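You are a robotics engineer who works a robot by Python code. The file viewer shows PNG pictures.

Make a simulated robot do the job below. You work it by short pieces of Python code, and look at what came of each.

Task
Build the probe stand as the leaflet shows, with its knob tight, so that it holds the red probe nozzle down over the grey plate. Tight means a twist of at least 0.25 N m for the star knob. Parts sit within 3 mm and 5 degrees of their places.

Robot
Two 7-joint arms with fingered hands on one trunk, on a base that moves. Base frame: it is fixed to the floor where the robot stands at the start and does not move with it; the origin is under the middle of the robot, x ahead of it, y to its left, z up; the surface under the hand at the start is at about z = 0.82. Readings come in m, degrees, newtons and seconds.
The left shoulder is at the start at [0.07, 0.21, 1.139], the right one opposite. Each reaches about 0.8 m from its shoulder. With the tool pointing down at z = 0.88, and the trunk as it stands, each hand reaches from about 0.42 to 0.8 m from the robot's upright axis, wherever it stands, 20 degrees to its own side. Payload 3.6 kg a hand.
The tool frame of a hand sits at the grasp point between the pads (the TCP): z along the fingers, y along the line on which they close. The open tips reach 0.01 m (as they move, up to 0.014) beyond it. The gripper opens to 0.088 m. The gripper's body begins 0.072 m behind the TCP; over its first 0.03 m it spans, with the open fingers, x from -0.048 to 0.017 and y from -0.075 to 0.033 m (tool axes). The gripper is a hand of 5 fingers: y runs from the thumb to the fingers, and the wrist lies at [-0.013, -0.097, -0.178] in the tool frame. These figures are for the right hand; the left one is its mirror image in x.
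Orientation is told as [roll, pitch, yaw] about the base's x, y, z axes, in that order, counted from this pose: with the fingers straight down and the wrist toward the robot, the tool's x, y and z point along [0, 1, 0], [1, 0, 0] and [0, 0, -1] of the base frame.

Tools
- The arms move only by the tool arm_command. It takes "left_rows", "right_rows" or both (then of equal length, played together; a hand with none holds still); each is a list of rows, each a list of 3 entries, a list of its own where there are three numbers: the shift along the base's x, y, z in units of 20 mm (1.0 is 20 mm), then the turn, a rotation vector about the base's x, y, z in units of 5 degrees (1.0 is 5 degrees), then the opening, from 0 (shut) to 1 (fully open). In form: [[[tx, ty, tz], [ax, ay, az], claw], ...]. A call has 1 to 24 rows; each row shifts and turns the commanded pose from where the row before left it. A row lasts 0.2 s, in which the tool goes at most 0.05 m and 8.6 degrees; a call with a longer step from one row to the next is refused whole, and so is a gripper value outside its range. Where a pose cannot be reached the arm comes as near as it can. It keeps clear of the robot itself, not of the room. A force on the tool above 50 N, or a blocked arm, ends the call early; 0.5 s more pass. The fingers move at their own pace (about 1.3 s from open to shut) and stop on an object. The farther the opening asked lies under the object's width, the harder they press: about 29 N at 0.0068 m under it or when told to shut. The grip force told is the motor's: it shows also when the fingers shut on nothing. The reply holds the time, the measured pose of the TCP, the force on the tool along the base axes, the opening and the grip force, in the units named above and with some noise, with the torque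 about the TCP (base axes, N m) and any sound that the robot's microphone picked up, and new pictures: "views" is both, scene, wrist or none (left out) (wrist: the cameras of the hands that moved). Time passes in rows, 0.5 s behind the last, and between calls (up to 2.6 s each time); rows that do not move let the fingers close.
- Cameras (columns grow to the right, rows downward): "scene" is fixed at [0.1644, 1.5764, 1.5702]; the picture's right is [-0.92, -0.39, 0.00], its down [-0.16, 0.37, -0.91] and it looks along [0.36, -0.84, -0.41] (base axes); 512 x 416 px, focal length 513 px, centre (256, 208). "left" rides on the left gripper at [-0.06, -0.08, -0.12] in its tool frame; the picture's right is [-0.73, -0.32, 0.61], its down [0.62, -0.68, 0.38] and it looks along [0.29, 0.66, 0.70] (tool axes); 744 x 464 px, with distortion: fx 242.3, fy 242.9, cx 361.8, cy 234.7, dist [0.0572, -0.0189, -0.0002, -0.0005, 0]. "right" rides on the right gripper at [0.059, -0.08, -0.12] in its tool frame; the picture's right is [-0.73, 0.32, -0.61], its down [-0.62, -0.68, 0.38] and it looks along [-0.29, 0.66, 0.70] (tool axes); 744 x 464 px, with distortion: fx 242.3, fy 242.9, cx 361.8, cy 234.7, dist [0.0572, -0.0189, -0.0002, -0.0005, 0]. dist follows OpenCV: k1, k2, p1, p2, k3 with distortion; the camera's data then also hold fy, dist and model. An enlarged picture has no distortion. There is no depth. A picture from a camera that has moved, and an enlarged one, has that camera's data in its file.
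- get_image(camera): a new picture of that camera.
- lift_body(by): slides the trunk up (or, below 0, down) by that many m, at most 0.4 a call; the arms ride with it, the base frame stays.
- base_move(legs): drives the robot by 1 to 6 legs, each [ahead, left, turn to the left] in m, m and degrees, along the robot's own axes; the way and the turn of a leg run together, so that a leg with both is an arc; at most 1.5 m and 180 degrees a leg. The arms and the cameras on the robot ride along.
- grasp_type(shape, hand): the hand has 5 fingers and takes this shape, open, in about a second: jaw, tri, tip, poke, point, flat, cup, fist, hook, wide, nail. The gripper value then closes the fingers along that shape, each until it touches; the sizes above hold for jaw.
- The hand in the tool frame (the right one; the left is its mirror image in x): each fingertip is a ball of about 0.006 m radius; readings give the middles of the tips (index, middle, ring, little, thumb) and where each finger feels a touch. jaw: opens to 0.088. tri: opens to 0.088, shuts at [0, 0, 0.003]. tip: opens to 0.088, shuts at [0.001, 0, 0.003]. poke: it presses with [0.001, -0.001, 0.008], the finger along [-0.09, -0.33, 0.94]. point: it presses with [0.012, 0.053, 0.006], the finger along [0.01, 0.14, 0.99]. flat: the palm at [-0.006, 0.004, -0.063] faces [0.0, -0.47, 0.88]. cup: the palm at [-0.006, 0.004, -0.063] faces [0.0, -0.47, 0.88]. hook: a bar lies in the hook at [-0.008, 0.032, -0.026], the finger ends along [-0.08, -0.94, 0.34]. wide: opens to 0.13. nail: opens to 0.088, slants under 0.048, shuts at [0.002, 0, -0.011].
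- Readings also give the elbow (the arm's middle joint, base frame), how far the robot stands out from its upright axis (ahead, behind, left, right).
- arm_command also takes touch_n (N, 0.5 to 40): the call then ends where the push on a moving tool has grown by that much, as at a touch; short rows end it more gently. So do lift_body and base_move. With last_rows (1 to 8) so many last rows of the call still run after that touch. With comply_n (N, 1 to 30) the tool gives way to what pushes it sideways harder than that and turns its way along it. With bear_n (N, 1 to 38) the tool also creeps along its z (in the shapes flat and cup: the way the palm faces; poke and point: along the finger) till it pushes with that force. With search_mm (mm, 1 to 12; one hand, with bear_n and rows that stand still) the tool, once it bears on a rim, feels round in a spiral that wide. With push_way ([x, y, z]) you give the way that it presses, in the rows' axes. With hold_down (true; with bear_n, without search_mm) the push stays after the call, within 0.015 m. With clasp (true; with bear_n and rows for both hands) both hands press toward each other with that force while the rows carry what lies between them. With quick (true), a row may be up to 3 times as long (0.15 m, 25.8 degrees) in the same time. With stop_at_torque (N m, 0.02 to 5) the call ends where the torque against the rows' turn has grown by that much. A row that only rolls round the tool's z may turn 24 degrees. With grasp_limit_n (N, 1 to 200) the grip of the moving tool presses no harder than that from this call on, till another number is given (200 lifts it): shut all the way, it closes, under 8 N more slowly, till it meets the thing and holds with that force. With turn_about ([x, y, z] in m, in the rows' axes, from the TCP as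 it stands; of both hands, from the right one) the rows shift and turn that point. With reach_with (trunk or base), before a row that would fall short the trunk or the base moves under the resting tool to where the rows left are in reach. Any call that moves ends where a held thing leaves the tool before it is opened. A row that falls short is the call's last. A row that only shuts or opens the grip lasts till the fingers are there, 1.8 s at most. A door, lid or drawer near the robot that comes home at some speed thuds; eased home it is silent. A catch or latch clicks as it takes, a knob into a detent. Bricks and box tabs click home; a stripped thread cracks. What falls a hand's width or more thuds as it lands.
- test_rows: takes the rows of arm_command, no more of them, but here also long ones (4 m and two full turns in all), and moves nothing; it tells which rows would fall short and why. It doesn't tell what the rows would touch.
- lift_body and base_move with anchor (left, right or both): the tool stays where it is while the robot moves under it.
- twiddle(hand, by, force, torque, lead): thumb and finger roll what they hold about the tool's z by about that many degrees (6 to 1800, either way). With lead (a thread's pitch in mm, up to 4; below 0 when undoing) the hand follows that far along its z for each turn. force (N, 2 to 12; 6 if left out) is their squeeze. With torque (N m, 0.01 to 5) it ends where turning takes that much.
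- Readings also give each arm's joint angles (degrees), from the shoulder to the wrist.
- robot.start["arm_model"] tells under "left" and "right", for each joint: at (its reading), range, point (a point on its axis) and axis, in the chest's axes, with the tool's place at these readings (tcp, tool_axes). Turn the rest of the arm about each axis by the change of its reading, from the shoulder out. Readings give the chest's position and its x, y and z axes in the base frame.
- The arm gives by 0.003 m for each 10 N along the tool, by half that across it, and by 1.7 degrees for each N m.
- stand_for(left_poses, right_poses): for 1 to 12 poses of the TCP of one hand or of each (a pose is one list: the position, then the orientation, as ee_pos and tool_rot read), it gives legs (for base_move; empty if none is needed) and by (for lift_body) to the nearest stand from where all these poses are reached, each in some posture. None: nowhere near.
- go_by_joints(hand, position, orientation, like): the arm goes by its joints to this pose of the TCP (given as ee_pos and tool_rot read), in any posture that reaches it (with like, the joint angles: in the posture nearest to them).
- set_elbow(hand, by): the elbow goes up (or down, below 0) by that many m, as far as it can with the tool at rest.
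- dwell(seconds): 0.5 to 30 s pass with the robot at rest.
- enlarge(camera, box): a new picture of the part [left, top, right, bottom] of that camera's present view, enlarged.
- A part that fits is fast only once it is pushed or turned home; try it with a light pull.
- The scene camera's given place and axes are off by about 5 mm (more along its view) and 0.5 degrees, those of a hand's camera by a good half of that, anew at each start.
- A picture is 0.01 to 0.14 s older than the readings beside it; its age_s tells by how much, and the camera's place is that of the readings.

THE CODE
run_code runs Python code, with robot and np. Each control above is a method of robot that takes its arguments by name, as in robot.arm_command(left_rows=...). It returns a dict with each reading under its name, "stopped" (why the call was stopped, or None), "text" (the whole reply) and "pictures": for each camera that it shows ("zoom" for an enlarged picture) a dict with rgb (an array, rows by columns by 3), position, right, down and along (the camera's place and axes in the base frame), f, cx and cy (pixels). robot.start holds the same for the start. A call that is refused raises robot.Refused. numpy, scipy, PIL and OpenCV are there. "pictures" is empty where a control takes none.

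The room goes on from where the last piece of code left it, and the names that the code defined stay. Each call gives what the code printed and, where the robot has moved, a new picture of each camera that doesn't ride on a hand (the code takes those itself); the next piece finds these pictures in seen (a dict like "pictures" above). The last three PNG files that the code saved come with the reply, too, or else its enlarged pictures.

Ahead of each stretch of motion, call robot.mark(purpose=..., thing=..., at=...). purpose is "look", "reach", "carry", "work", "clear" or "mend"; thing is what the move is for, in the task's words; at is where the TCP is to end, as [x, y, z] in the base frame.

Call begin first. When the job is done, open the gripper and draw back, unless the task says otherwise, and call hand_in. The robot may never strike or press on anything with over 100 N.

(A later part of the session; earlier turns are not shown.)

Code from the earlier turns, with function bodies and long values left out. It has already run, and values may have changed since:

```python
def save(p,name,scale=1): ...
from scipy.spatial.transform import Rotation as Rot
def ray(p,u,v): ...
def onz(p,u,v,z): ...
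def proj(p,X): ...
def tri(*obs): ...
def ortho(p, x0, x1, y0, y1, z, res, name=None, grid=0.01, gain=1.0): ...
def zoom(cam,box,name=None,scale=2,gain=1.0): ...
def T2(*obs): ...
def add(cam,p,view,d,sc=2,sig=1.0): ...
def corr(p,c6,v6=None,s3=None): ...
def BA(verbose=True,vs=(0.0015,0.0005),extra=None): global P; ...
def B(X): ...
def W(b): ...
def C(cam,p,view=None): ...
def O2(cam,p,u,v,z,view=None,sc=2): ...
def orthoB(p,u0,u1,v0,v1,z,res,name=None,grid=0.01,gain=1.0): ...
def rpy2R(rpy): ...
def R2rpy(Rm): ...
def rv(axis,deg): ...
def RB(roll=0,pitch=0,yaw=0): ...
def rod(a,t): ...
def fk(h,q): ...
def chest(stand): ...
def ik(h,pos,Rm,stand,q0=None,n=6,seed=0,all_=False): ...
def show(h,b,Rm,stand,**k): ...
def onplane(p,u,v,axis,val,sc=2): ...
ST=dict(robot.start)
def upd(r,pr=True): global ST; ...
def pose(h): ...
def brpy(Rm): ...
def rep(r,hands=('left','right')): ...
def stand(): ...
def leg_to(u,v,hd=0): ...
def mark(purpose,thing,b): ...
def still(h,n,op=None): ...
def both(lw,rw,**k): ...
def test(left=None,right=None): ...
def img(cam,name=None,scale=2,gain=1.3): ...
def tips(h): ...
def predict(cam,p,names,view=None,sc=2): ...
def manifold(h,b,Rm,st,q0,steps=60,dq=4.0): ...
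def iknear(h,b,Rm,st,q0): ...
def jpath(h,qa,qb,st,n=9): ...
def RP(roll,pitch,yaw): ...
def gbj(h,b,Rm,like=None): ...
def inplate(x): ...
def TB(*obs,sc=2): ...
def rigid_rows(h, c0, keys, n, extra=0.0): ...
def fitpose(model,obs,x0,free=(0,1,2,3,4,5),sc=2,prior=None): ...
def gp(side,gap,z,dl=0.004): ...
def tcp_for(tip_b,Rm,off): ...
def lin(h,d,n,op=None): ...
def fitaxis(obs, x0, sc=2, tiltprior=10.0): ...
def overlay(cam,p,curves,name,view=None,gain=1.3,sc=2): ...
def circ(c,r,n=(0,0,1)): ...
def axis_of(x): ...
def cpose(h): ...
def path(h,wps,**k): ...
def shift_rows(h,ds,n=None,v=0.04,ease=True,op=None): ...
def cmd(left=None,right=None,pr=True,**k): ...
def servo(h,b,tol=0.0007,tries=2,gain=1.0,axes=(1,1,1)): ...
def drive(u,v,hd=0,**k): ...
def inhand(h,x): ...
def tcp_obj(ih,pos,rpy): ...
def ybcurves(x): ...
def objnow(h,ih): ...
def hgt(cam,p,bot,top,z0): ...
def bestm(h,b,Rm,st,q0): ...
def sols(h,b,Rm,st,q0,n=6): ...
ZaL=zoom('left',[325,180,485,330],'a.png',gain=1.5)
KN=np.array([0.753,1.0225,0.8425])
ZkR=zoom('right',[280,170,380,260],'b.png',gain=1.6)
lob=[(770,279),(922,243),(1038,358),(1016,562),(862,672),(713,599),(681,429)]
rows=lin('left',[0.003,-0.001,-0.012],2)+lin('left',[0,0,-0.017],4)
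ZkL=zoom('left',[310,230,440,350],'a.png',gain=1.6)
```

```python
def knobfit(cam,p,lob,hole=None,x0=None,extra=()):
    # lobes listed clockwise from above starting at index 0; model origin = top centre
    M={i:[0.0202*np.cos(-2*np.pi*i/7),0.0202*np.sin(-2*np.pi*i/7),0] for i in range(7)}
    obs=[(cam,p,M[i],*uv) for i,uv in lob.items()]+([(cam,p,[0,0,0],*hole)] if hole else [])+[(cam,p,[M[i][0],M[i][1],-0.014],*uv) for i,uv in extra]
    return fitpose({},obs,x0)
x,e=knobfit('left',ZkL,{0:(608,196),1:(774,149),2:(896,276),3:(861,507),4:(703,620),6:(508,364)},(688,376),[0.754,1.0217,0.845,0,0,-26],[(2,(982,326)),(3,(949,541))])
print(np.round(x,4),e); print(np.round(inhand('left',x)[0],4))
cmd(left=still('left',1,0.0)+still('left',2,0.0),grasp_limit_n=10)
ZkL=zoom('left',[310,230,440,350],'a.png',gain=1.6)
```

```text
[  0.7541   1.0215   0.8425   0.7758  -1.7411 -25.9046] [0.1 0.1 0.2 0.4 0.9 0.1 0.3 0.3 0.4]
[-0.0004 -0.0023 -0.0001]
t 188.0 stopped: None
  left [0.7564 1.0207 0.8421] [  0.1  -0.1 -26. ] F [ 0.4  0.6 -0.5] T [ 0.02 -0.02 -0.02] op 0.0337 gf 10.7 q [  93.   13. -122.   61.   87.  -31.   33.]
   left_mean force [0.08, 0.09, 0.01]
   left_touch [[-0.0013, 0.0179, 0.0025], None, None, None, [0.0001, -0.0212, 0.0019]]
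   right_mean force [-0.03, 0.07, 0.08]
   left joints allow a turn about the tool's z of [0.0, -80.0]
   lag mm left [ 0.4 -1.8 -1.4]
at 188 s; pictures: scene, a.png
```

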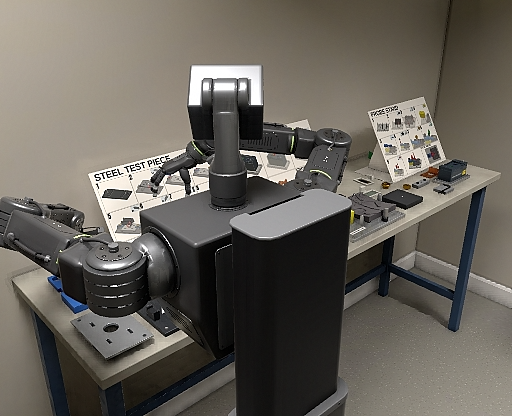

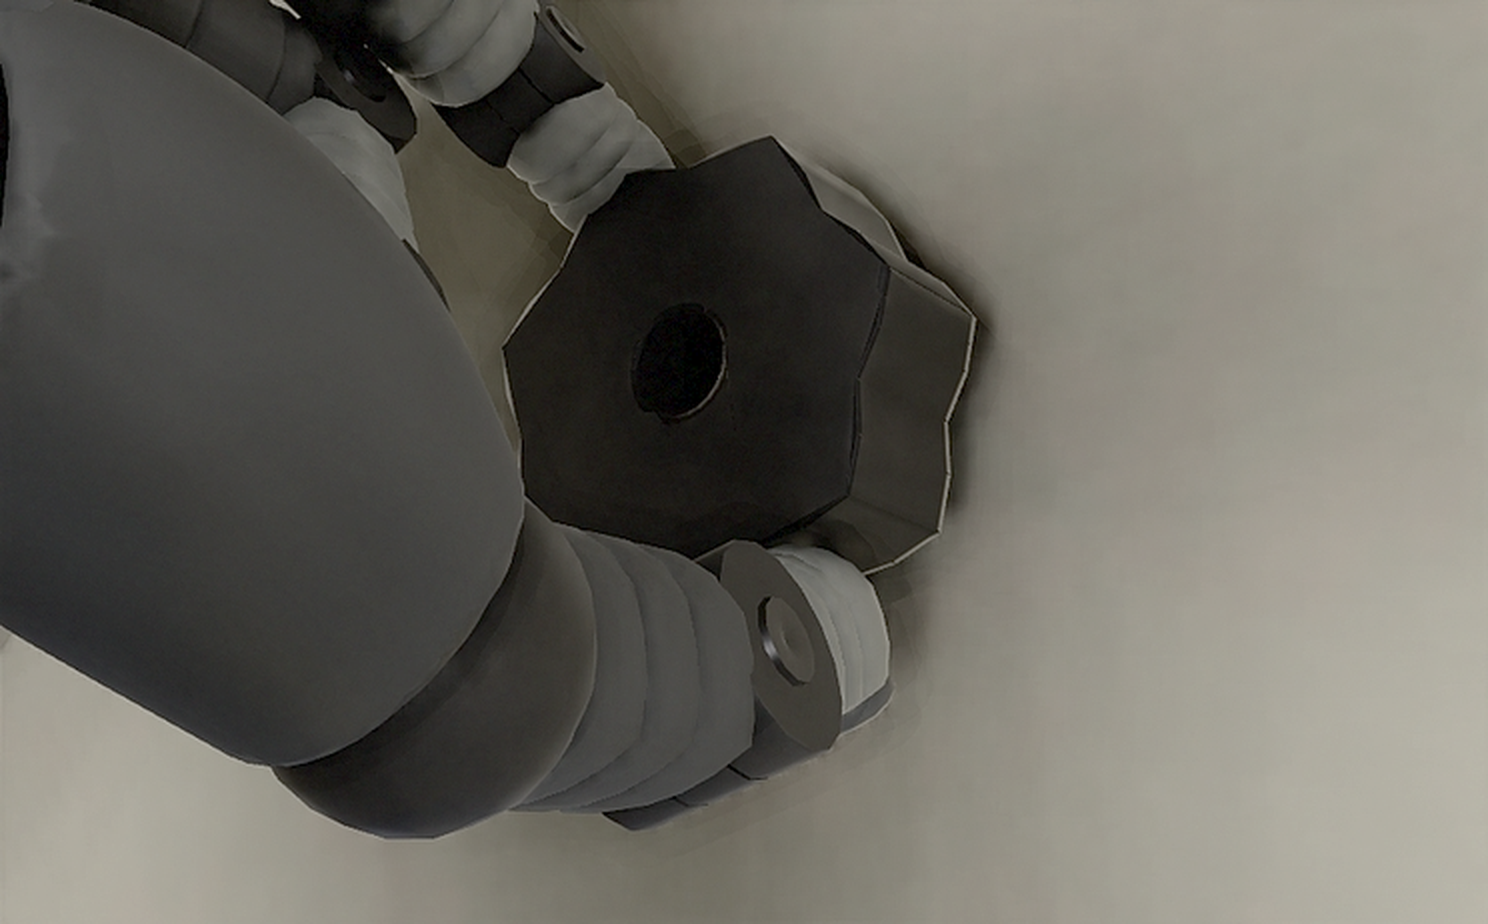

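```python
x,e=knobfit('left',ZkL,{0:(626,173),1:(772,137),2:(889,268),3:(850,494),6:(503,347)},(679,361),[0.754,1.0217,0.845,0,0,-26],[(2,(975,319)),(3,(940,532))])
print(np.round(x,4),e); ih=inhand('left',x); print(np.round(ih[0],4),np.round(ih[1][:,2],3))
```

```text
[  0.754    1.0205   0.8444  -0.1342   1.0536 -28.1179] [1.2 0.4 0.1 0.4 0.6 0.3 0.3 0.1]
[-0.0013 -0.002  -0.0023] [ 0.003  0.02  -1.   ]
at 188 s; pictures: none, as the robot has not moved
```

```python
IHK=ih
def hpts(h,p,Rm):
    s=1 if h=='right' else -1
    return np.array([p+Rm@np.array([s*a,b,c]) for a,b,c in[(0,0,0),(0,0.05,-0.02),(0,-0.05,-0.02),(-0.04,0.04,-0.04),(0,0.02,-0.09),(0.059,-0.08,-0.12),(-0.013,-0.097,-0.178),(-0.01,-0.05,-0.12)]])
def simrows(h,rows):
    p,Rm=cpose(h); p=p.copy(); out=[]
    for row in rows: p=p+0.02*np.array(row[0]); Rm=Rot.from_rotvec(np.radians(5*np.array(row[1]))).as_matrix()@Rm; out.append(hpts(h,p,Rm))
    return out
def gap(lr,rr): return [round(float(np.linalg.norm(a[:,None]-b[None],axis=2).min()),3) for a,b in zip(simrows('left',lr),simrows('right',rr))]
lr=lin('left',[0,0,0.006],1)+path('left',[([0.755,1.024,0.885],None,None),([0.69,1.14,0.95],RB(0,0,-36),None),([0.585,1.32,0.98],RB(0,0,-46),None)],start=(cpose('left')[0]+[0,0,0.006],cpose('left')[1]),v=0.036)
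AG=np.array([0.618,1.1075,0.837])
rr=path('right',[([0.60,1.03,0.97],RB(0,0,78),0.8),(AG+[0,0,0.035],RB(0,0,88.9),0.8)],v=0.036)
rr=still('right',7)+rr; lr=lr+still('left',len(rr)-len(lr))
print(len(lr),gap(lr,rr)); t=test(left=lr,right=rr)
```

```text
19 [0.185, 0.174, 0.166, 0.174, 0.196, 0.226, 0.259, 0.267, 0.258, 0.243, 0.227, 0.215, 0.207, 0.201, 0.189, 0.173, 0.165, 0.164, 0.161]
test: every row is in reach
left fingertips at the last pose, as now bent (base frame): [[1.081, 0.944, 0.976], [1.08, 0.969, 1.025], [1.093, 0.976, 1.031], [1.101, 0.98, 1.036], [1.066, 0.987, 0.977]]
right fingertips at the last pose, as now bent (base frame): [[1.032, 0.795, 0.869], [1.045, 0.789, 0.868], [1.058, 0.783, 0.872], [1.07, 0.779, 0.885], [1.001, 0.718, 0.869]]
at 188 s; pictures: scene
```

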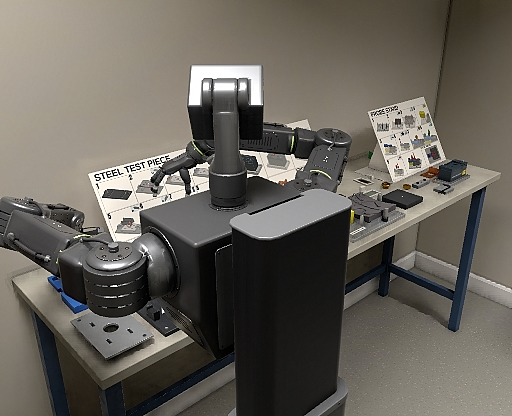

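```python
mark('reach','blue arm',AG)
cmd(left=lr,right=rr)
ZaR=zoom('right',[240,190,480,420],'a.png',gain=1.4); L9=img('left','b.png')
```

```text
t 193.2 stopped: None
  left [0.5823 1.3225 0.979 ] [  0.    0.2 -46.2] F [ 0.7 -0.3  0.5] T [-0.03  0.05 -0.02] op 0.0337 gf 10.3 q [ 113.   78. -113.  103.  110.  -54.  -26.]
  right [0.6195 1.1106 0.8716] [-0.1  0.  88.6] F [ 0.3  0.1 -0.5] T [ 0.   -0.01 -0.02] op 0.0706 gf 0.1 q [ 80.   4. -91.  63. 104. -53. -39.]
   left_touch [[-0.0009, 0.0179, 0.0026], None, None, None, [0.0004, -0.0208, 0.0024]]
   left joints allow a turn about the tool's z of [50.0, -110.0]
   right joints allow a turn about the tool's z of [130.0, -30.0]
   lag mm left [-2.7  2.5 -1. ]
   lag mm right [ 1.5  3.1 -0.4]
at 193 s; pictures: scene, a.png, b.png
```

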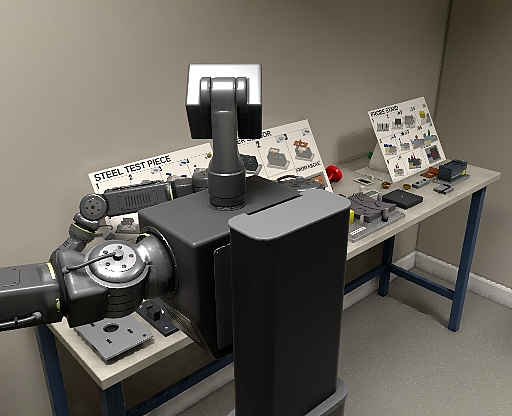

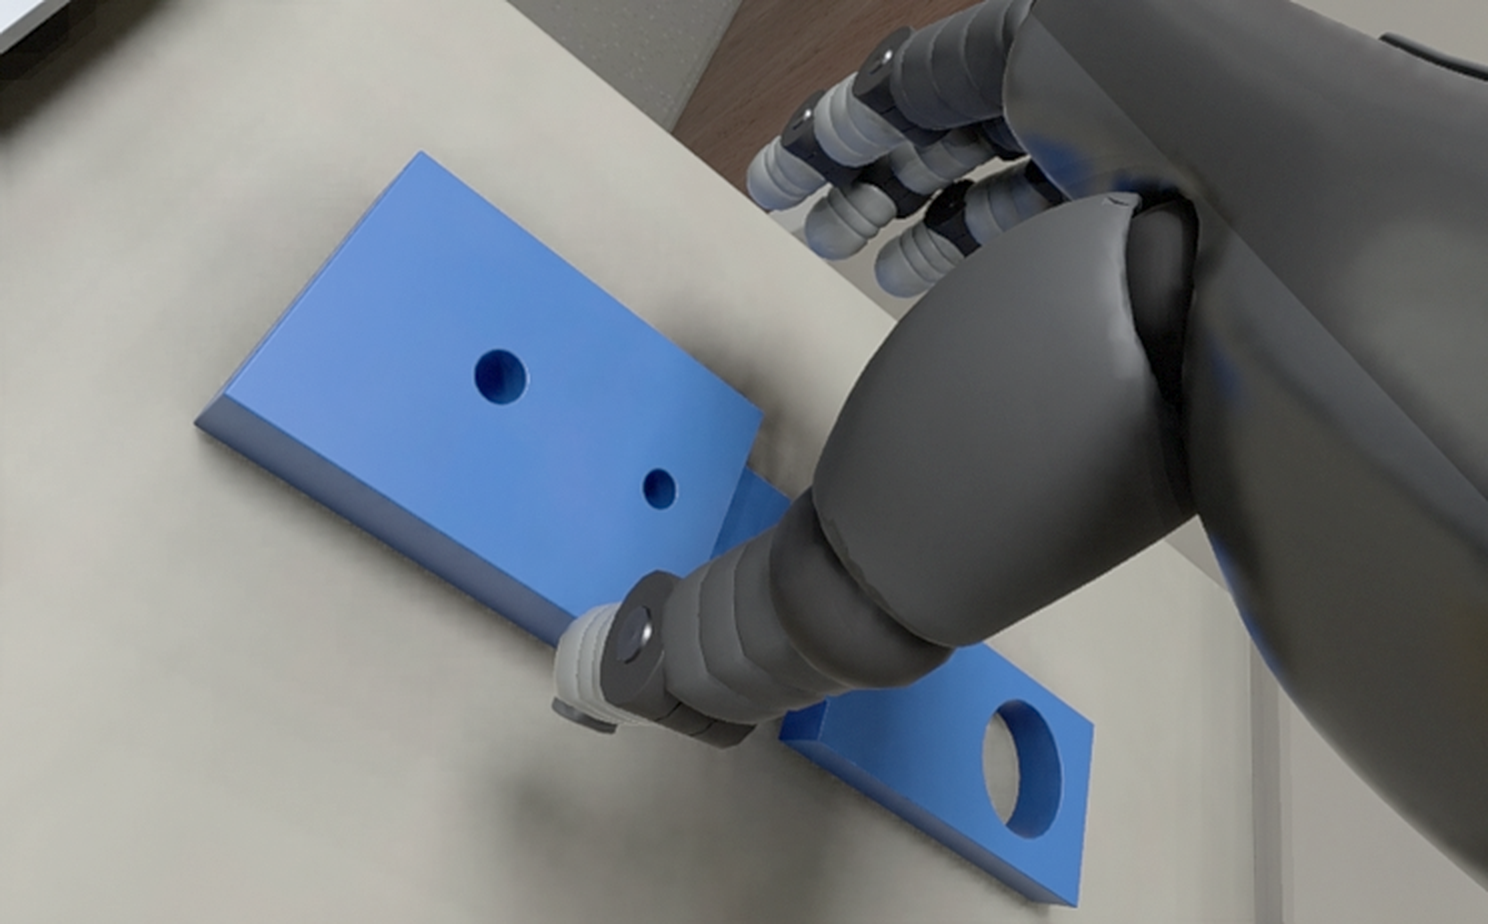

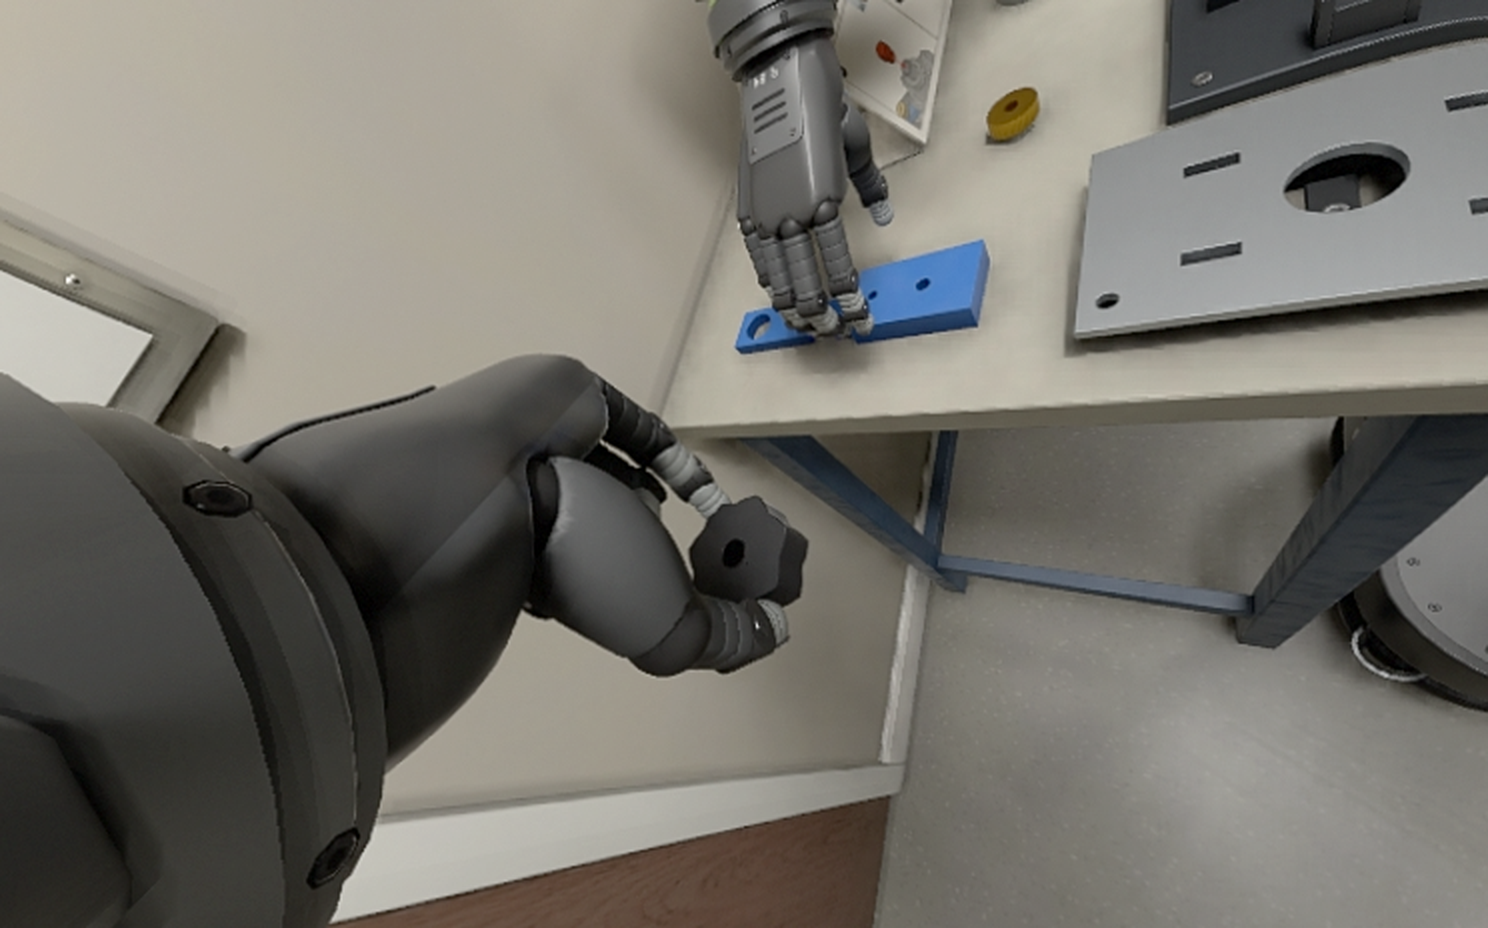

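```python
T1,T2=0.0194,0.0115
BM=dict(NL=[-.032,.025,T1],NR=[-.032,-.025,T1],FR=[.048,-.025,T1],FL=[.048,.025,T1],big=[0,0,T1],sm=[.0343,0,T1],NLb=[-.032,.025,0],NRb=[-.032,-.025,0],FRb=[.048,-.025,0],FLb=[.048,.025,0],
 tFL=[.161,.018,T2],tFR=[.161,-.018,T2],tFRb=[.161,-.018,0],tFLb=[.161,.018,0],bore=[.1405,0,T2],nLo=[.0875,.018,T2],nRo=[.0875,-.018,T2],nRob=[.0875,-.018,0],nLob=[.0875,.018,0],nRi=[.0875,-.011,T2],nLi=[.0875,.011,T2],nRn=[.0655,-.018,T2],nLn=[.0655,.018,T2],nRni=[.0655,-.011,T2],nLni=[.0655,.011,T2])
o=[('right',ZaR,k,*uv) for k,uv in dict(NL=(421,151),NR=(226,393),FL=(764,412),big=(502,377),sm=(661,489),NRb=(194,424),tFL=(1094,725),tFR=(1077,907),bore=(1022,768),nRo=(820,740),nRob=(779,739)).items()]
x,e=fitpose(BM,o,[0.597,1.107,0.823,0,0,-1]); print(np.round(x,4),e)
x,e=fitpose(BM,o,[0.597,1.107,0.823,0,0,-1],free=(0,1,2,5)); print(np.round(x,4),e)
for k,uv in dict(tFL=(1094,725),tFR=(1077,907),bore=(1022,768),nRo=(820,740)).items(): print(k,np.round(Rot.from_euler('z',-x[5],degrees=True).apply(O2('right',ZaR,*uv,x[2]+T2)-x[:3]),4))
```

```text
[ 0.5981  1.1068  0.8227  0.1136 -0.1506 -1.3327] [0.2 0.1 0.2 0.1 0.1 0.2 0.3 0.2 0.3 0.1 0.3]
[ 0.598   1.1067  0.8231  0.      0.     -1.2772] [0.2 0.1 0.2 0.1 0.1 0.1 0.4 0.2 0.3 0.2 0.4]
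tFL [0.1614 0.0178 0.0115]
tFR [ 0.1613 -0.0178  0.0115]
bore [ 0.1402 -0.0003  0.0115]
nRo [ 0.0874 -0.0179  0.0115]
at 193 s; pictures: none, as the robot has not moved
```

```python
tgt=np.array([0.617,1.1075,0.8365]); d=tgt-B(pose('right')[0])
mark('reach','blue arm',tgt)
rows=lin('right',[d[0],d[1]-0.001,-0.012],2,0.75)+lin('right',[0,0,d[2]+0.012],5,0.75)
r=cmd(right=rows,touch_n=4)
if not r['stopped']:
    cmd(right=still('right',1,0.0)+still('right',2,0.0),grasp_limit_n=18)
ZaR=zoom('right',[240,190,480,420],'a.png',gain=1.4)
```

```text
t 195.2 stopped: None
  right [0.6173 1.1043 0.8374] [ 0.   0.  88.6] F [ 0.5 -0.3  0.2] T [ 0.01 -0.01 -0.02] op 0.0656 gf 0.0 q [ 76.   5. -92.  63. 103. -51. -41.]
   left_touch [[-0.001, 0.0181, 0.0029], None, None, None, [0.0002, -0.0206, 0.0022]]
   right joints allow a turn about the tool's z of [130.0, -30.0]
   lag mm right [1.8 0.9 0.5]
t 197.1 stopped: None
  right [0.6173 1.1044 0.8372] [-0.1  0.1 88.6] F [-0.5  0.6  0.6] T [-0.01  0.01  0.01] op 0.0403 gf 17.5 q [ 76.   5. -92.  63. 102. -51. -41.]
   left_mean force [-0.02, 0.01, -0.39]
   left_touch [[-0.0011, 0.0182, 0.0034], None, None, None, [-0.0009, -0.021, 0.0024]]
   right_mean force [0.1, 0.01, 0.15]
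   right_touch [[0.0048, 0.0242, 0.0035], [-0.0091, 0.0245, 0.0024], [-0.0228, 0.0245, 0.0], None, [0.0016, -0.0263, 0.0032]]
   right joints allow a turn about the tool's z of [130.0, -30.0]
   lag mm right [1.8 1.  0.3]
at 197 s; pictures: scene, a.png
```

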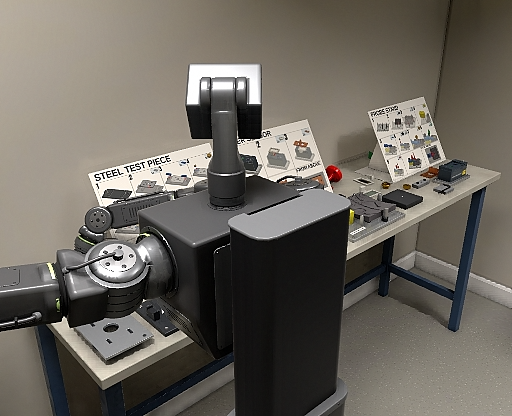

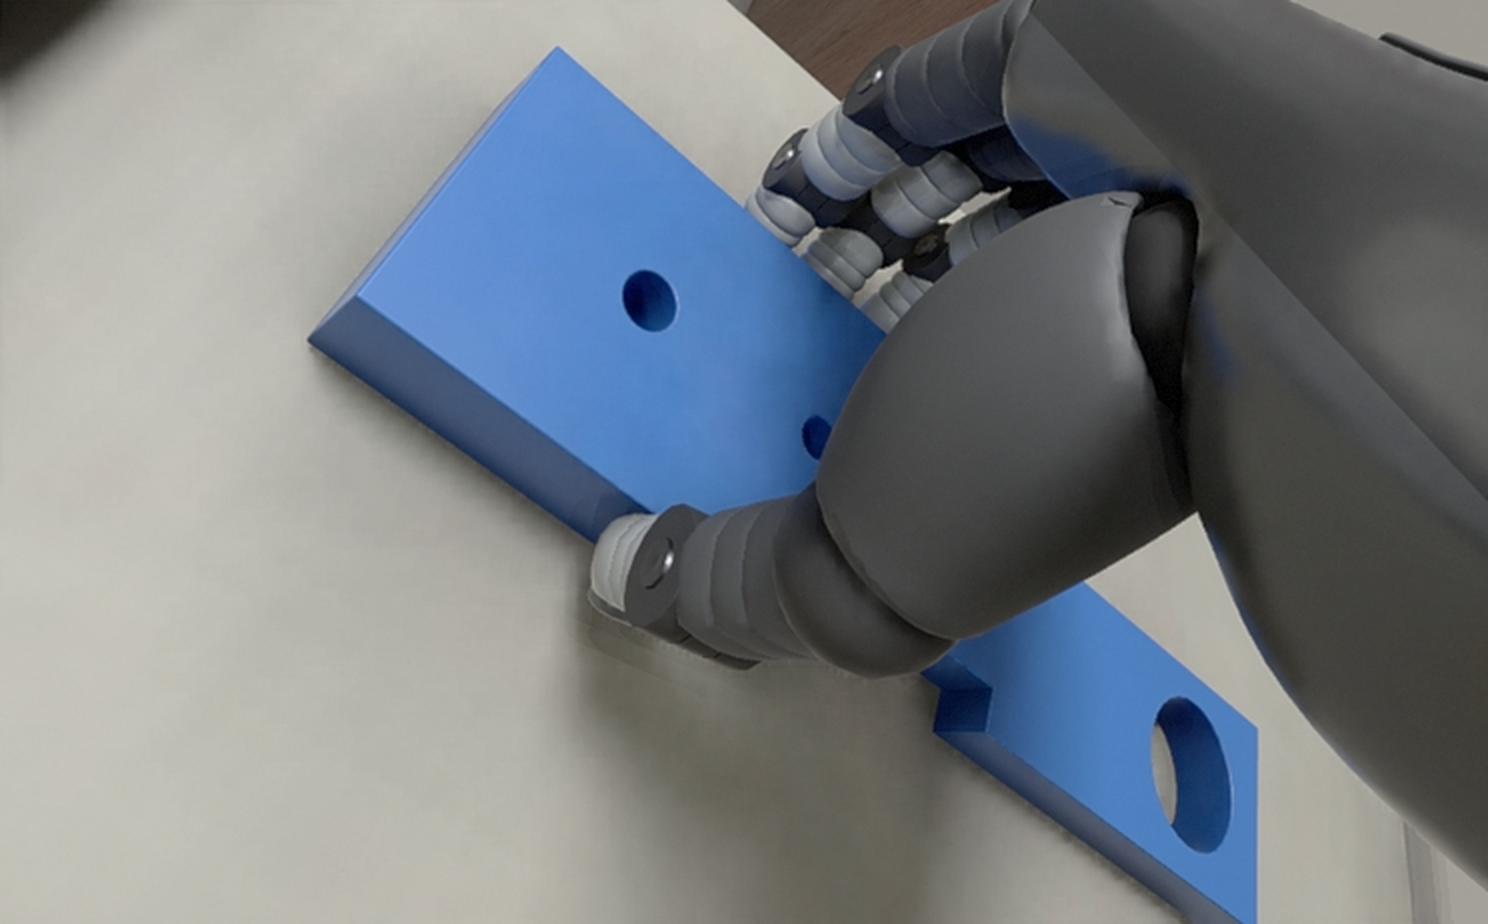

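```python
qR=np.array(ST['right_joint angles']); qL=np.array(ST['left_joint angles'])
q1=np.array([100,20,-100,100,60,-65,60.])
for yw in(0,25): print('carry',yw,bestm('right',[0.535,1.03,0.97],RB(0,0,yw),stand(),q1))
for st in [(-0.10,0.22,0,1.14),(-0.12,0.28,0,1.14),(-0.10,0.22,10,1.14),(-0.13,0.2,8,1.14)]:
    print(st)
    print('  arm',bestm('right',[0.436,0.273,0.93],RB(0,0,0),st,q1))
    print('  washer',bestm('right',[0.579,0.246,0.83],RB(0,0,70),st,qR),bestm('right',[0.436,0.2926,0.92],RB(0,0,70),st,qR))
    print('  bush',bestm('right',[0.538,-0.124,0.84],RB(0,0,30),st,qR),bestm('right',[0.436,0.151,0.90],RB(0,0,60),st,qR))
    for yw in(0,-50,-100): print('  knob',yw,bestm('left',[0.436,0.2926,0.93],RB(0,0,yw),st,qL))
```

```text
carry 0 (22, [129, 4, -125, 114, 76, -58, 114], [0.4, 0.78, 1.32])
carry 25 (27, [119, 17, -117, 117, 66, -52, 87], [0.42, 0.72, 1.27])
(-0.1, 0.22, 0, 1.14)
  arm (22, [114, 3, -125, 95, 72, -57, 101], [0.25, 0.02, 1.25])
  washer None (39, [95, 16, -105, 83, 101, -40, -7], [0.27, -0.05, 1.16])
  bush (43, [82, 50, -102, 62, 113, -38, -30], [0.18, -0.21, 1.11]) (41, [93, 40, -106, 98, 93, -39, -4], [0.22, -0.16, 1.15])
  knob 0 (23, [113, 26, -124, 109, 61, -58, 95], [0.24, 0.55, 1.24])
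  knob -50 (39, [97, 40, -106, 102, 84, -42, 16], [0.22, 0.61, 1.16])
  knob -100 (24, [101, 30, -114, 78, 140, -57, -71], [0.24, 0.56, 1.18])
(-0.12, 0.28, 0, 1.14)
  arm (23, [111, 14, -123, 98, 66, -58, 95], [0.24, 0.02, 1.24])
  washer None (40, [95, 24, -106, 83, 108, -41, -18], [0.24, -0.03, 1.16])
  bush (34, [80, 44, -101, 37, 130, -47, -53], [0.19, -0.12, 1.09]) (40, [93, 45, -105, 93, 103, -41, -19], [0.18, -0.13, 1.14])
  knob 0 (23, [111, 15, -123, 99, 66, -58, 95], [0.24, 0.55, 1.24])
  knob -50 (40, [98, 29, -107, 94, 85, -41, 20], [0.23, 0.62, 1.17])
  knob -100 (23, [98, 19, -112, 68, 140, -58, -69], [0.24, 0.57, 1.17])
(-0.1, 0.22, 10, 1.14)
  arm (20, [116, 16, -127, 105, 67, -61, 108], [0.29, 0.01, 1.26])
  washer (35, [81, 16, -104, 39, 128, -46, -53], [0.31, 0.02, 1.09]) (41, [96, 32, -106, 95, 93, -40, 2], [0.3, -0.06, 1.16])
  bush (45, [80, 68, -100, 72, 109, -36, -27], [0.19, -0.22, 1.11]) (37, [90, 56, -102, 107, 86, -42, 2], [0.24, -0.18, 1.14])
  knob 0 (25, [110, 14, -119, 99, 65, -56, 89], [0.21, 0.54, 1.23])
  knob -50 (40, [97, 25, -105, 92, 91, -41, 8], [0.2, 0.59, 1.17])
  knob -100 (19, [98, 13, -113, 64, 145, -62, -77], [0.22, 0.53, 1.17])
(-0.13, 0.2, 8, 1.14)
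  arm (21, [112, 10, -125, 93, 71, -60, 100], [0.26, 0.01, 1.24])
  washer None (41, [95, 23, -106, 82, 101, -40, -7], [0.27, -0.05, 1.16])
  bush (44, [83, 58, -103, 62, 114, -37, -29], [0.18, -0.21, 1.11]) (41, [93, 46, -106, 97, 92, -39, -3], [0.23, -0.16, 1.15])
  knob 0 (27, [108, 18, -119, 95, 66, -54, 82], [0.19, 0.53, 1.22])
  knob -50 (40, [97, 27, -107, 86, 99, -40, -2], [0.17, 0.57, 1.17])
  knob -100 (14, [98, 12, -116, 54, 149, -67, -83], [0.2, 0.5, 1.17])
at 197 s; pictures: none, as the robot has not moved
```

```python
mark('carry','blue arm',[0.4365,0.273,0.891])
p0=B(cpose('right')[0])
rows=lin('right',[0,0,0.006],1)+path('right',[(p0+[-0.002,0,0.05],None,None),([0.55,1.075,0.95],RB(0,0,66),None),([0.535,1.02,0.97],RB(0,0,12),None)],start=(cpose('right')[0]+[0,0,0.006],cpose('right')[1]),v=0.03,w=6.5)
print(len(rows)); t=test(right=rows)
if 'every row' in t['text']: cmd(right=rows)
ZaR=zoom('right',[240,190,480,420],'a.png',gain=1.4); L9=img('left','b.png')
```

```text
18
test: every row is in reach
right fingertips at the last pose, as now bent (base frame): [[0.935, 0.71, 0.967], [0.933, 0.695, 0.967], [0.93, 0.682, 0.97], [0.922, 0.671, 0.98], [0.879, 0.718, 0.967]]
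t 201.1 stopped: None
  right [0.5347 1.0206 0.9707] [-0.1 -0.1 12. ] F [-0.4  0.1 -1.4] T [0.05 0.   0.03] op 0.0402 gf 18.1 q [ 112.   18. -109.  118.   64.  -69.   96.]
   left_touch [[-0.0011, 0.0179, 0.0035], None, None, None, [0.0, -0.0201, 0.0019]]
   right_touch [[0.0049, 0.0241, 0.0027], [-0.0097, 0.0242, 0.0028], [-0.0233, 0.0238, -0.0005], None, [-0.0001, -0.0254, 0.0021]]
   right joints allow a turn about the tool's z of [80.0, -140.0]
   lag mm right [-0.3  0.6  0.7]
at 201 s; pictures: scene, a.png, b.png
```

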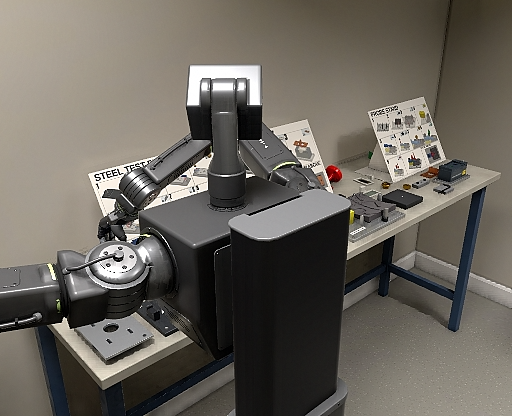

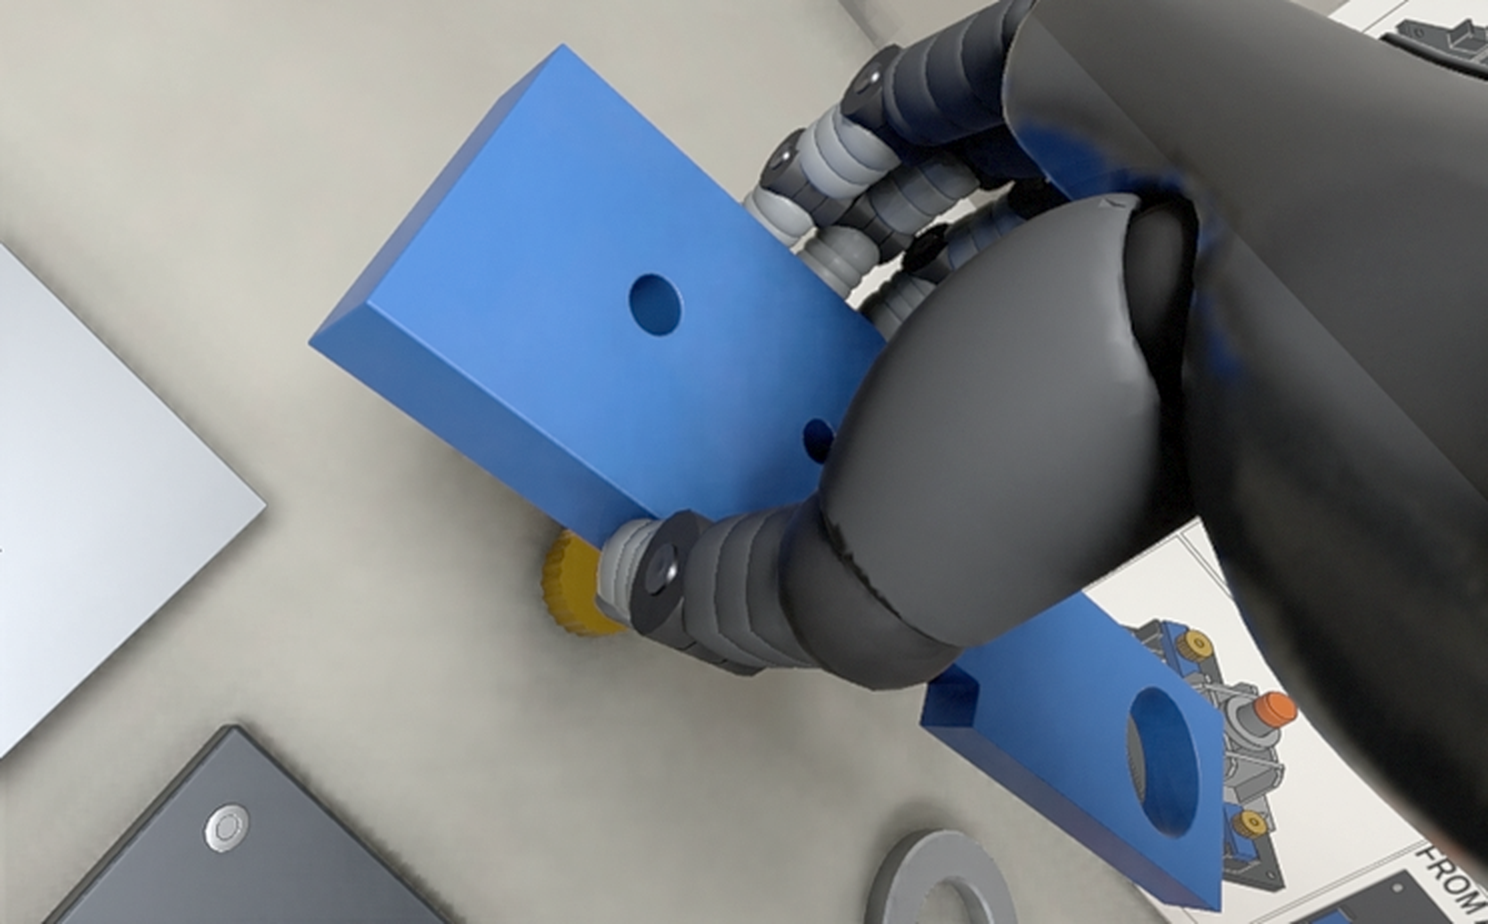

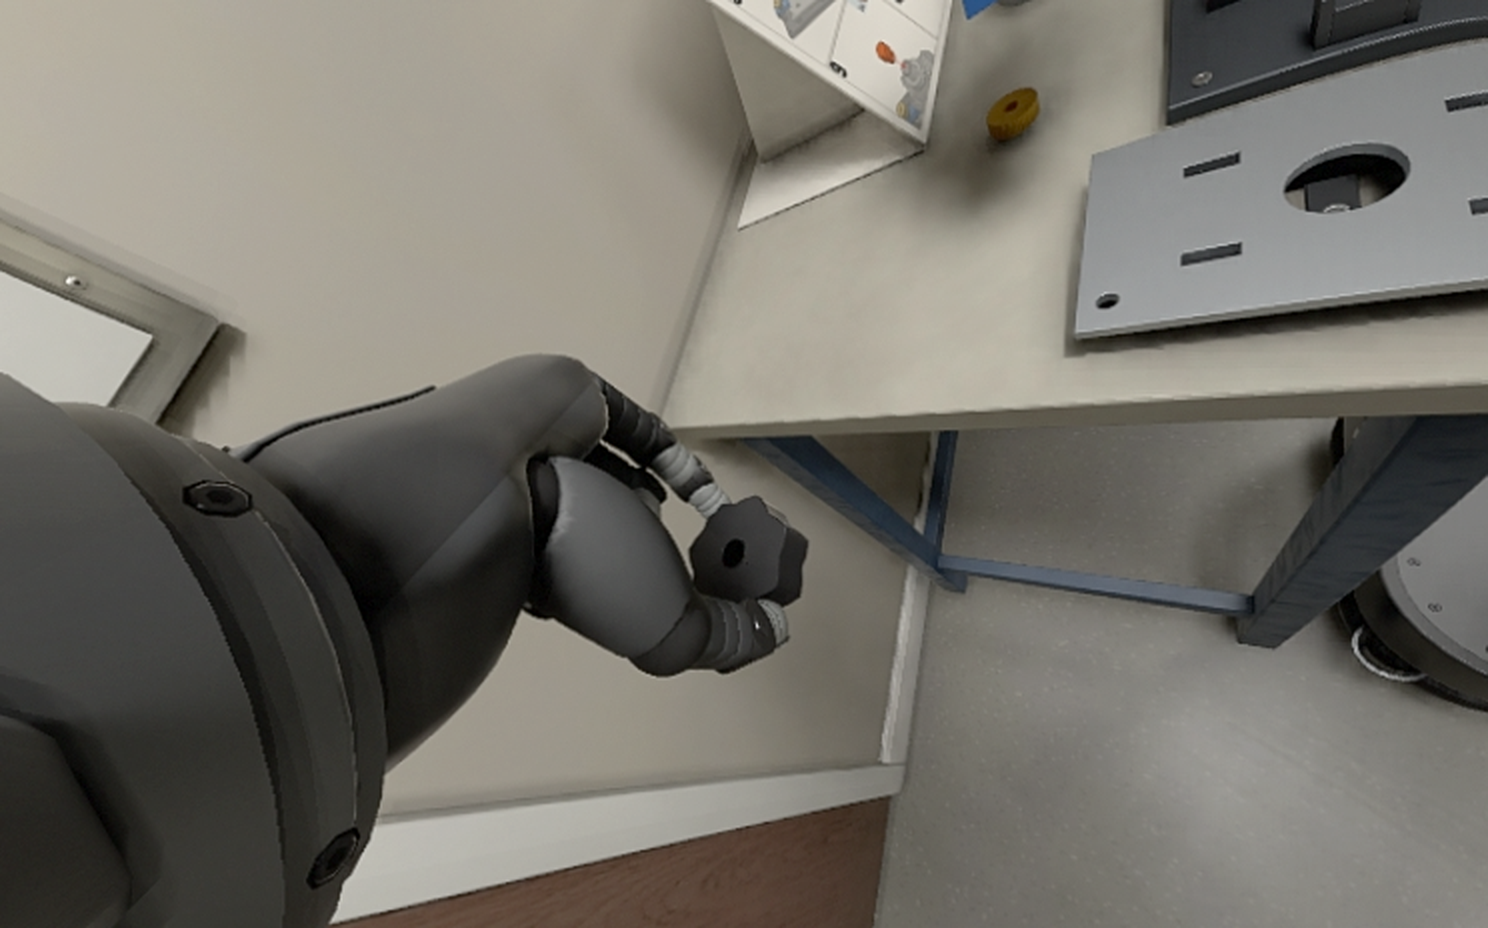

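```python
o=[('right',ZaR,k,*uv) for k,uv in dict(NL=(563,44),NR=(369,301),big=(656,304),sm=(820,442),NRb=(309,343),tFL=(1223,713),tFR=(1221,910),bore=(1163,762),nRo=(974,726),nRob=(920,724)).items()]
x,e=fitpose(BM,o,[0.539,1.04,0.957,0,0,-78]); print(np.round(x,4),e); IHA=inhand('right',x); print(np.round(IHA[0],4))
```

```text
[  0.5308   1.0406   0.9575   0.0725   2.7198 -78.2344] [0.1 0.2 0.1 0.2 0.1 0.1 0.3 0.5 0.1 0.3]
[0.0204 0.0003 0.0132]
at 201 s; pictures: none, as the robot has not moved
```

```python
drive(-0.085,0.24,7)
ZaR=zoom('right',[220,170,480,440],'a.png',gain=1.4); L9=img('left','b.png')
```

```text
t 205.6 stopped: None
  left [0.3605 0.6291 0.9776] [  0.1   0.1 -39.1] F [-0.5  0.6 -0.7] T [-0.01 -0.01  0.  ] op 0.0337 gf 10.0 q [ 113.   78. -113.  103.  110.  -54.  -26.]
  right [0.3517 0.3252 0.9713] [-0.1 -0.3 19.3] F [ 1.  -0.8 -1.3] T [0.03 0.01 0.01] op 0.0402 gf 18.3 q [ 112.   18. -109.  118.   64.  -69.   96.]
   left_touch [[-0.0016, 0.0175, 0.0032], None, None, None, [-0.0001, -0.021, 0.0018]]
   right_touch [[0.0043, 0.0239, 0.0031], [-0.0095, 0.0238, 0.0033], [-0.023, 0.0237, 0.0003], None, [-0.0005, -0.0258, 0.0024]]
[-0.097  0.243  6.45   1.139]
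at 206 s; pictures: scene, a.png, b.png
```

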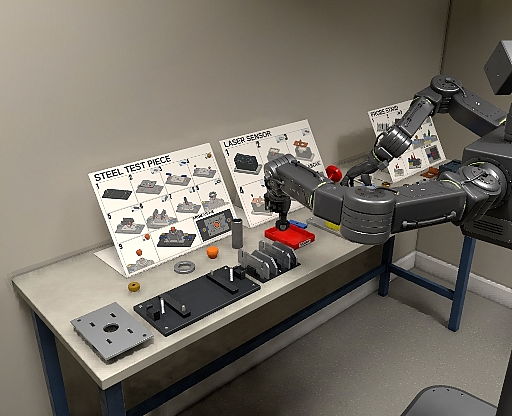

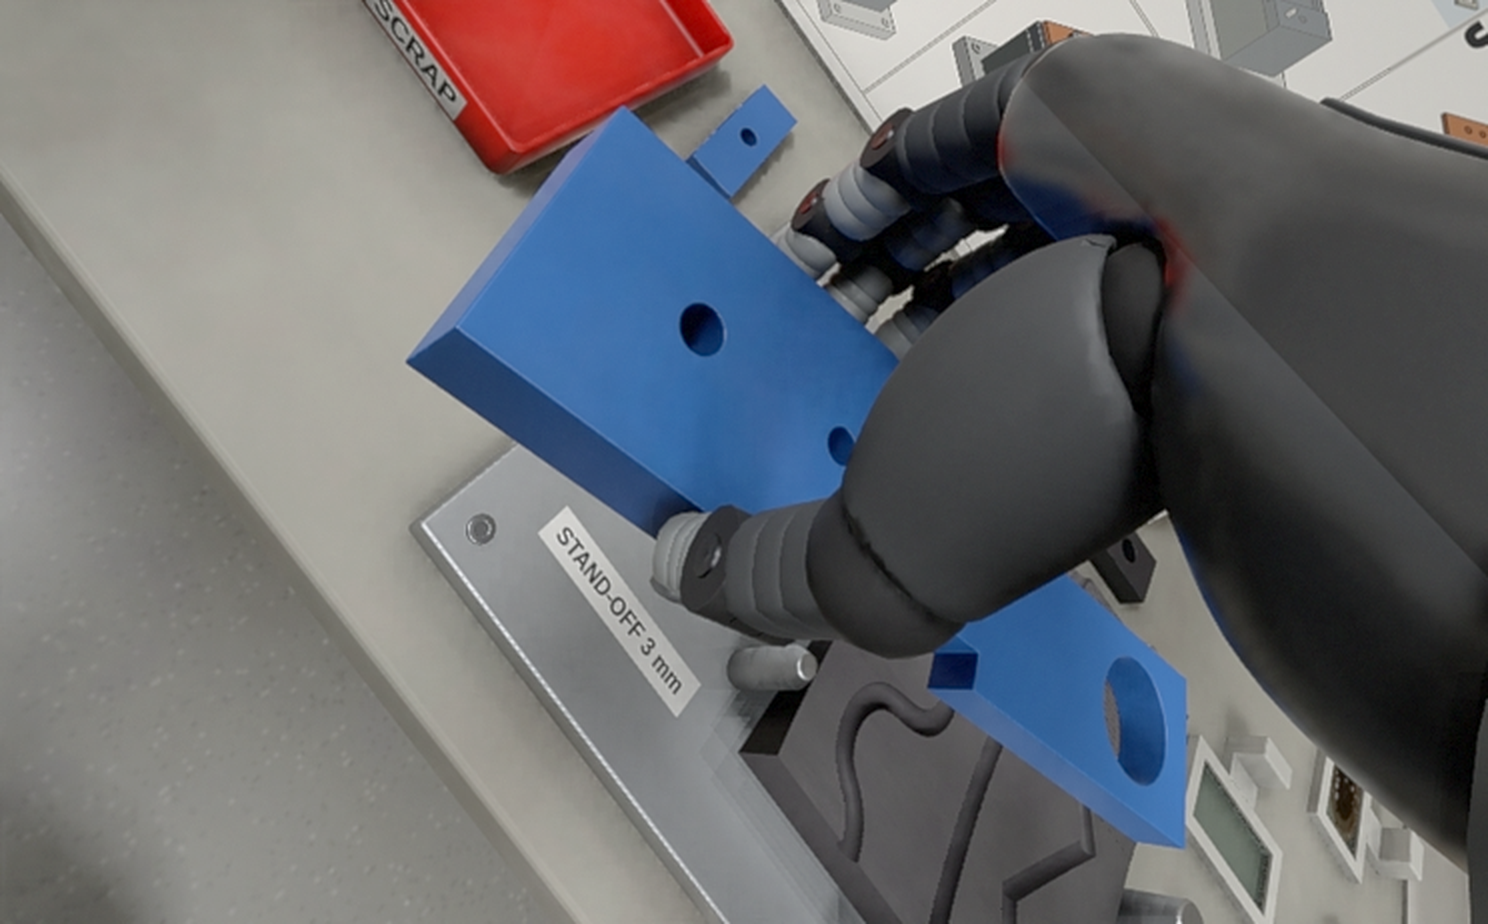

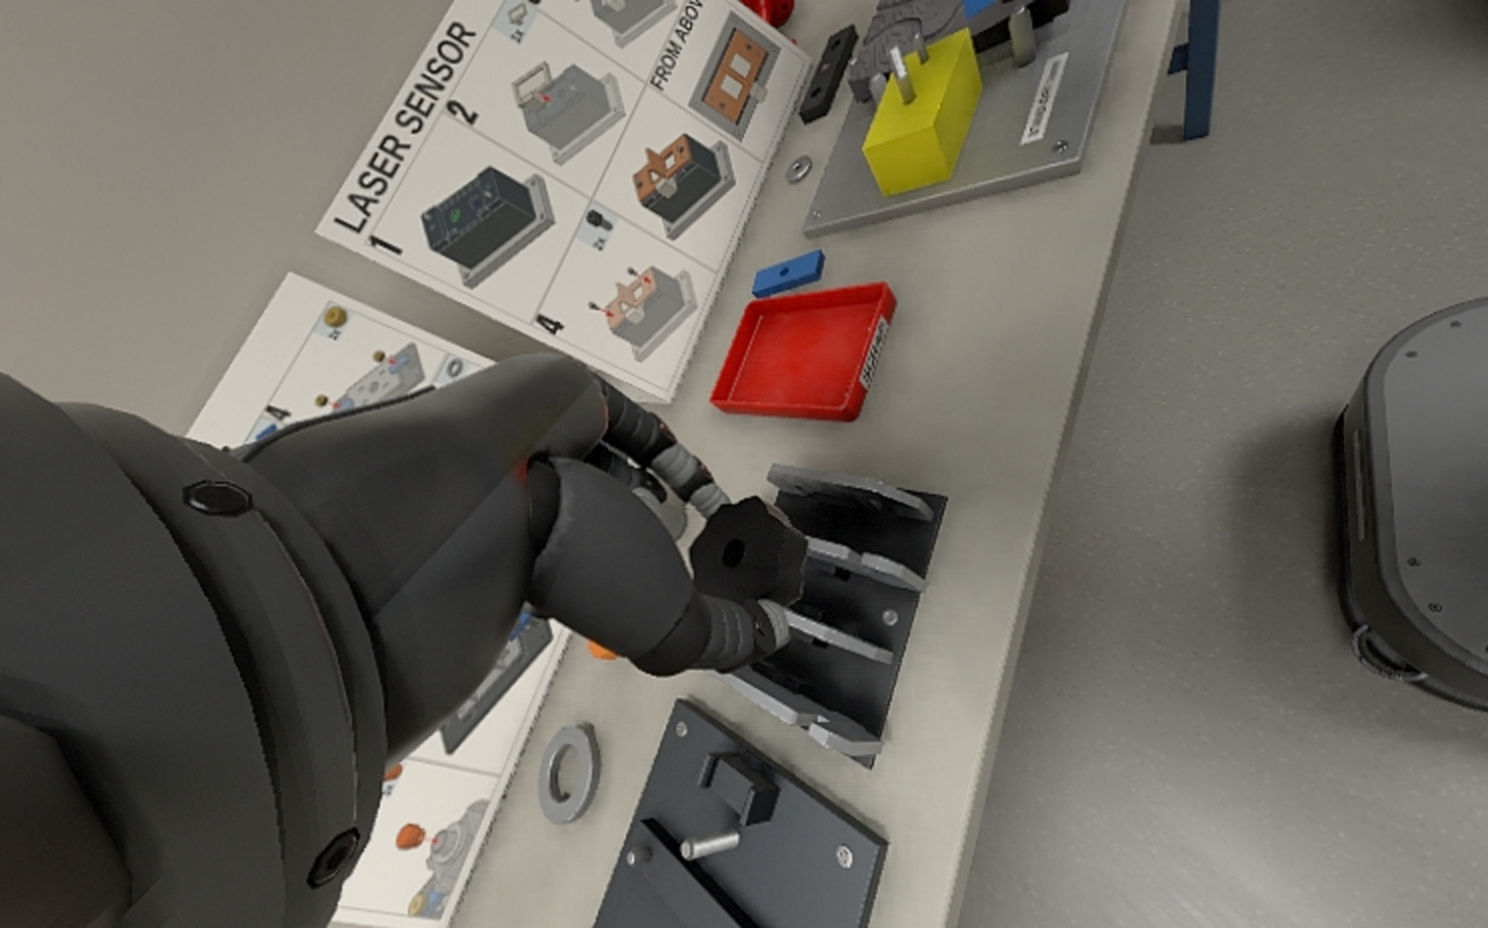

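```python
o=[('right',ZaR,k,*uv) for k,uv in dict(NL=(624,106),NR=(456,325),big=(702,329),sm=(842,446),NRb=(407,361),tFL=(1187,679),tFR=(1184,847),bore=(1135,720),nRo=(973,688),nRob=(927,687)).items()]
x,e=fitpose(BM,o,[0.345,0.345,0.957,0,0,-71]); print(np.round(x,4),e); IHA=inhand('right',x); print(np.round(IHA[0],4))
b,Rt=tcp_obj(IHA,[0.4365,0.2922,0.9225],[0,0,-90.0]); print(np.round(b,4),brpy(Rt))
lr,rr=both([([0.40,0.51,0.955],RP(-10,0,-52),None)],[(b+[-0.02,0.012,0.022],RB(0,0,4),None),(b,Rt,None)],v=0.022)
print(len(lr),gap(lr,rr)); t=test(left=lr,right=rr)
if 'every row' in t['text']:
    mark('carry','blue arm',b-[0,0,0.045]); cmd(left=lr,right=rr)
ZaR=zoom('right',[220,170,480,440],'a.png',gain=1.4); ZaL=zoom('left',[330,10,530,210],'b.png',gain=1.4)
```

```text
[  0.3452   0.3433   0.9586   0.5958   2.6687 -71.0966] [0.1 0.1 0.1 0.2 0.1 0.1 0.3 0.5 0.2 0.2]
[ 0.0192 -0.0002  0.0127]
[0.4369 0.2736 0.9361] [-2.7639  0.3169  0.46  ]
8 [0.252, 0.246, 0.24, 0.233, 0.218, 0.201, 0.183, 0.174]
test: every row is in reach
left fingertips at the last pose, as now bent (base frame): [[0.578, 0.28, 0.953], [0.59, 0.305, 1.004], [0.603, 0.312, 1.006], [0.613, 0.314, 1.01], [0.568, 0.325, 0.954]]
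right fingertips at the last pose, as now bent (base frame): [[0.538, 0.064, 0.932], [0.533, 0.05, 0.933], [0.528, 0.038, 0.937], [0.519, 0.029, 0.947], [0.484, 0.082, 0.934]]
t 207.8 stopped: None
  left [0.4017 0.5113 0.9553] [ -9.9  -0.1 -52. ] F [-0.3 -0.5  0.4] T [ 0.   -0.03 -0.02] op 0.0337 gf 9.5 q [ 104.   58. -110.   94.  124.  -52.  -32.]
  right [0.4367 0.2756 0.9351] [-2.7  0.2  0.6] F [ 0.3  0.3 -0.1] T [-0.01 -0.01  0.01] op 0.0396 gf 18.1 q [ 110.   18. -117.  105.   65.  -70.  100.]
   left_touch [[-0.0012, 0.0177, 0.0027], None, None, None, [0.0005, -0.0207, 0.0017]]
   right_touch [[0.006, 0.024, 0.0037], [-0.0099, 0.0242, 0.0039], [-0.0226, 0.0229, -0.0002], None, [0.0012, -0.0264, 0.0017]]
   left joints allow a turn about the tool's z of [40.0, -140.0]
   right joints allow a turn about the tool's z of [70.0, -130.0]
   lag mm left [1.7 1.3 0.3]
   lag mm right [-0.3  1.9 -1. ]
at 208 s; pictures: scene, a.png, b.png
```

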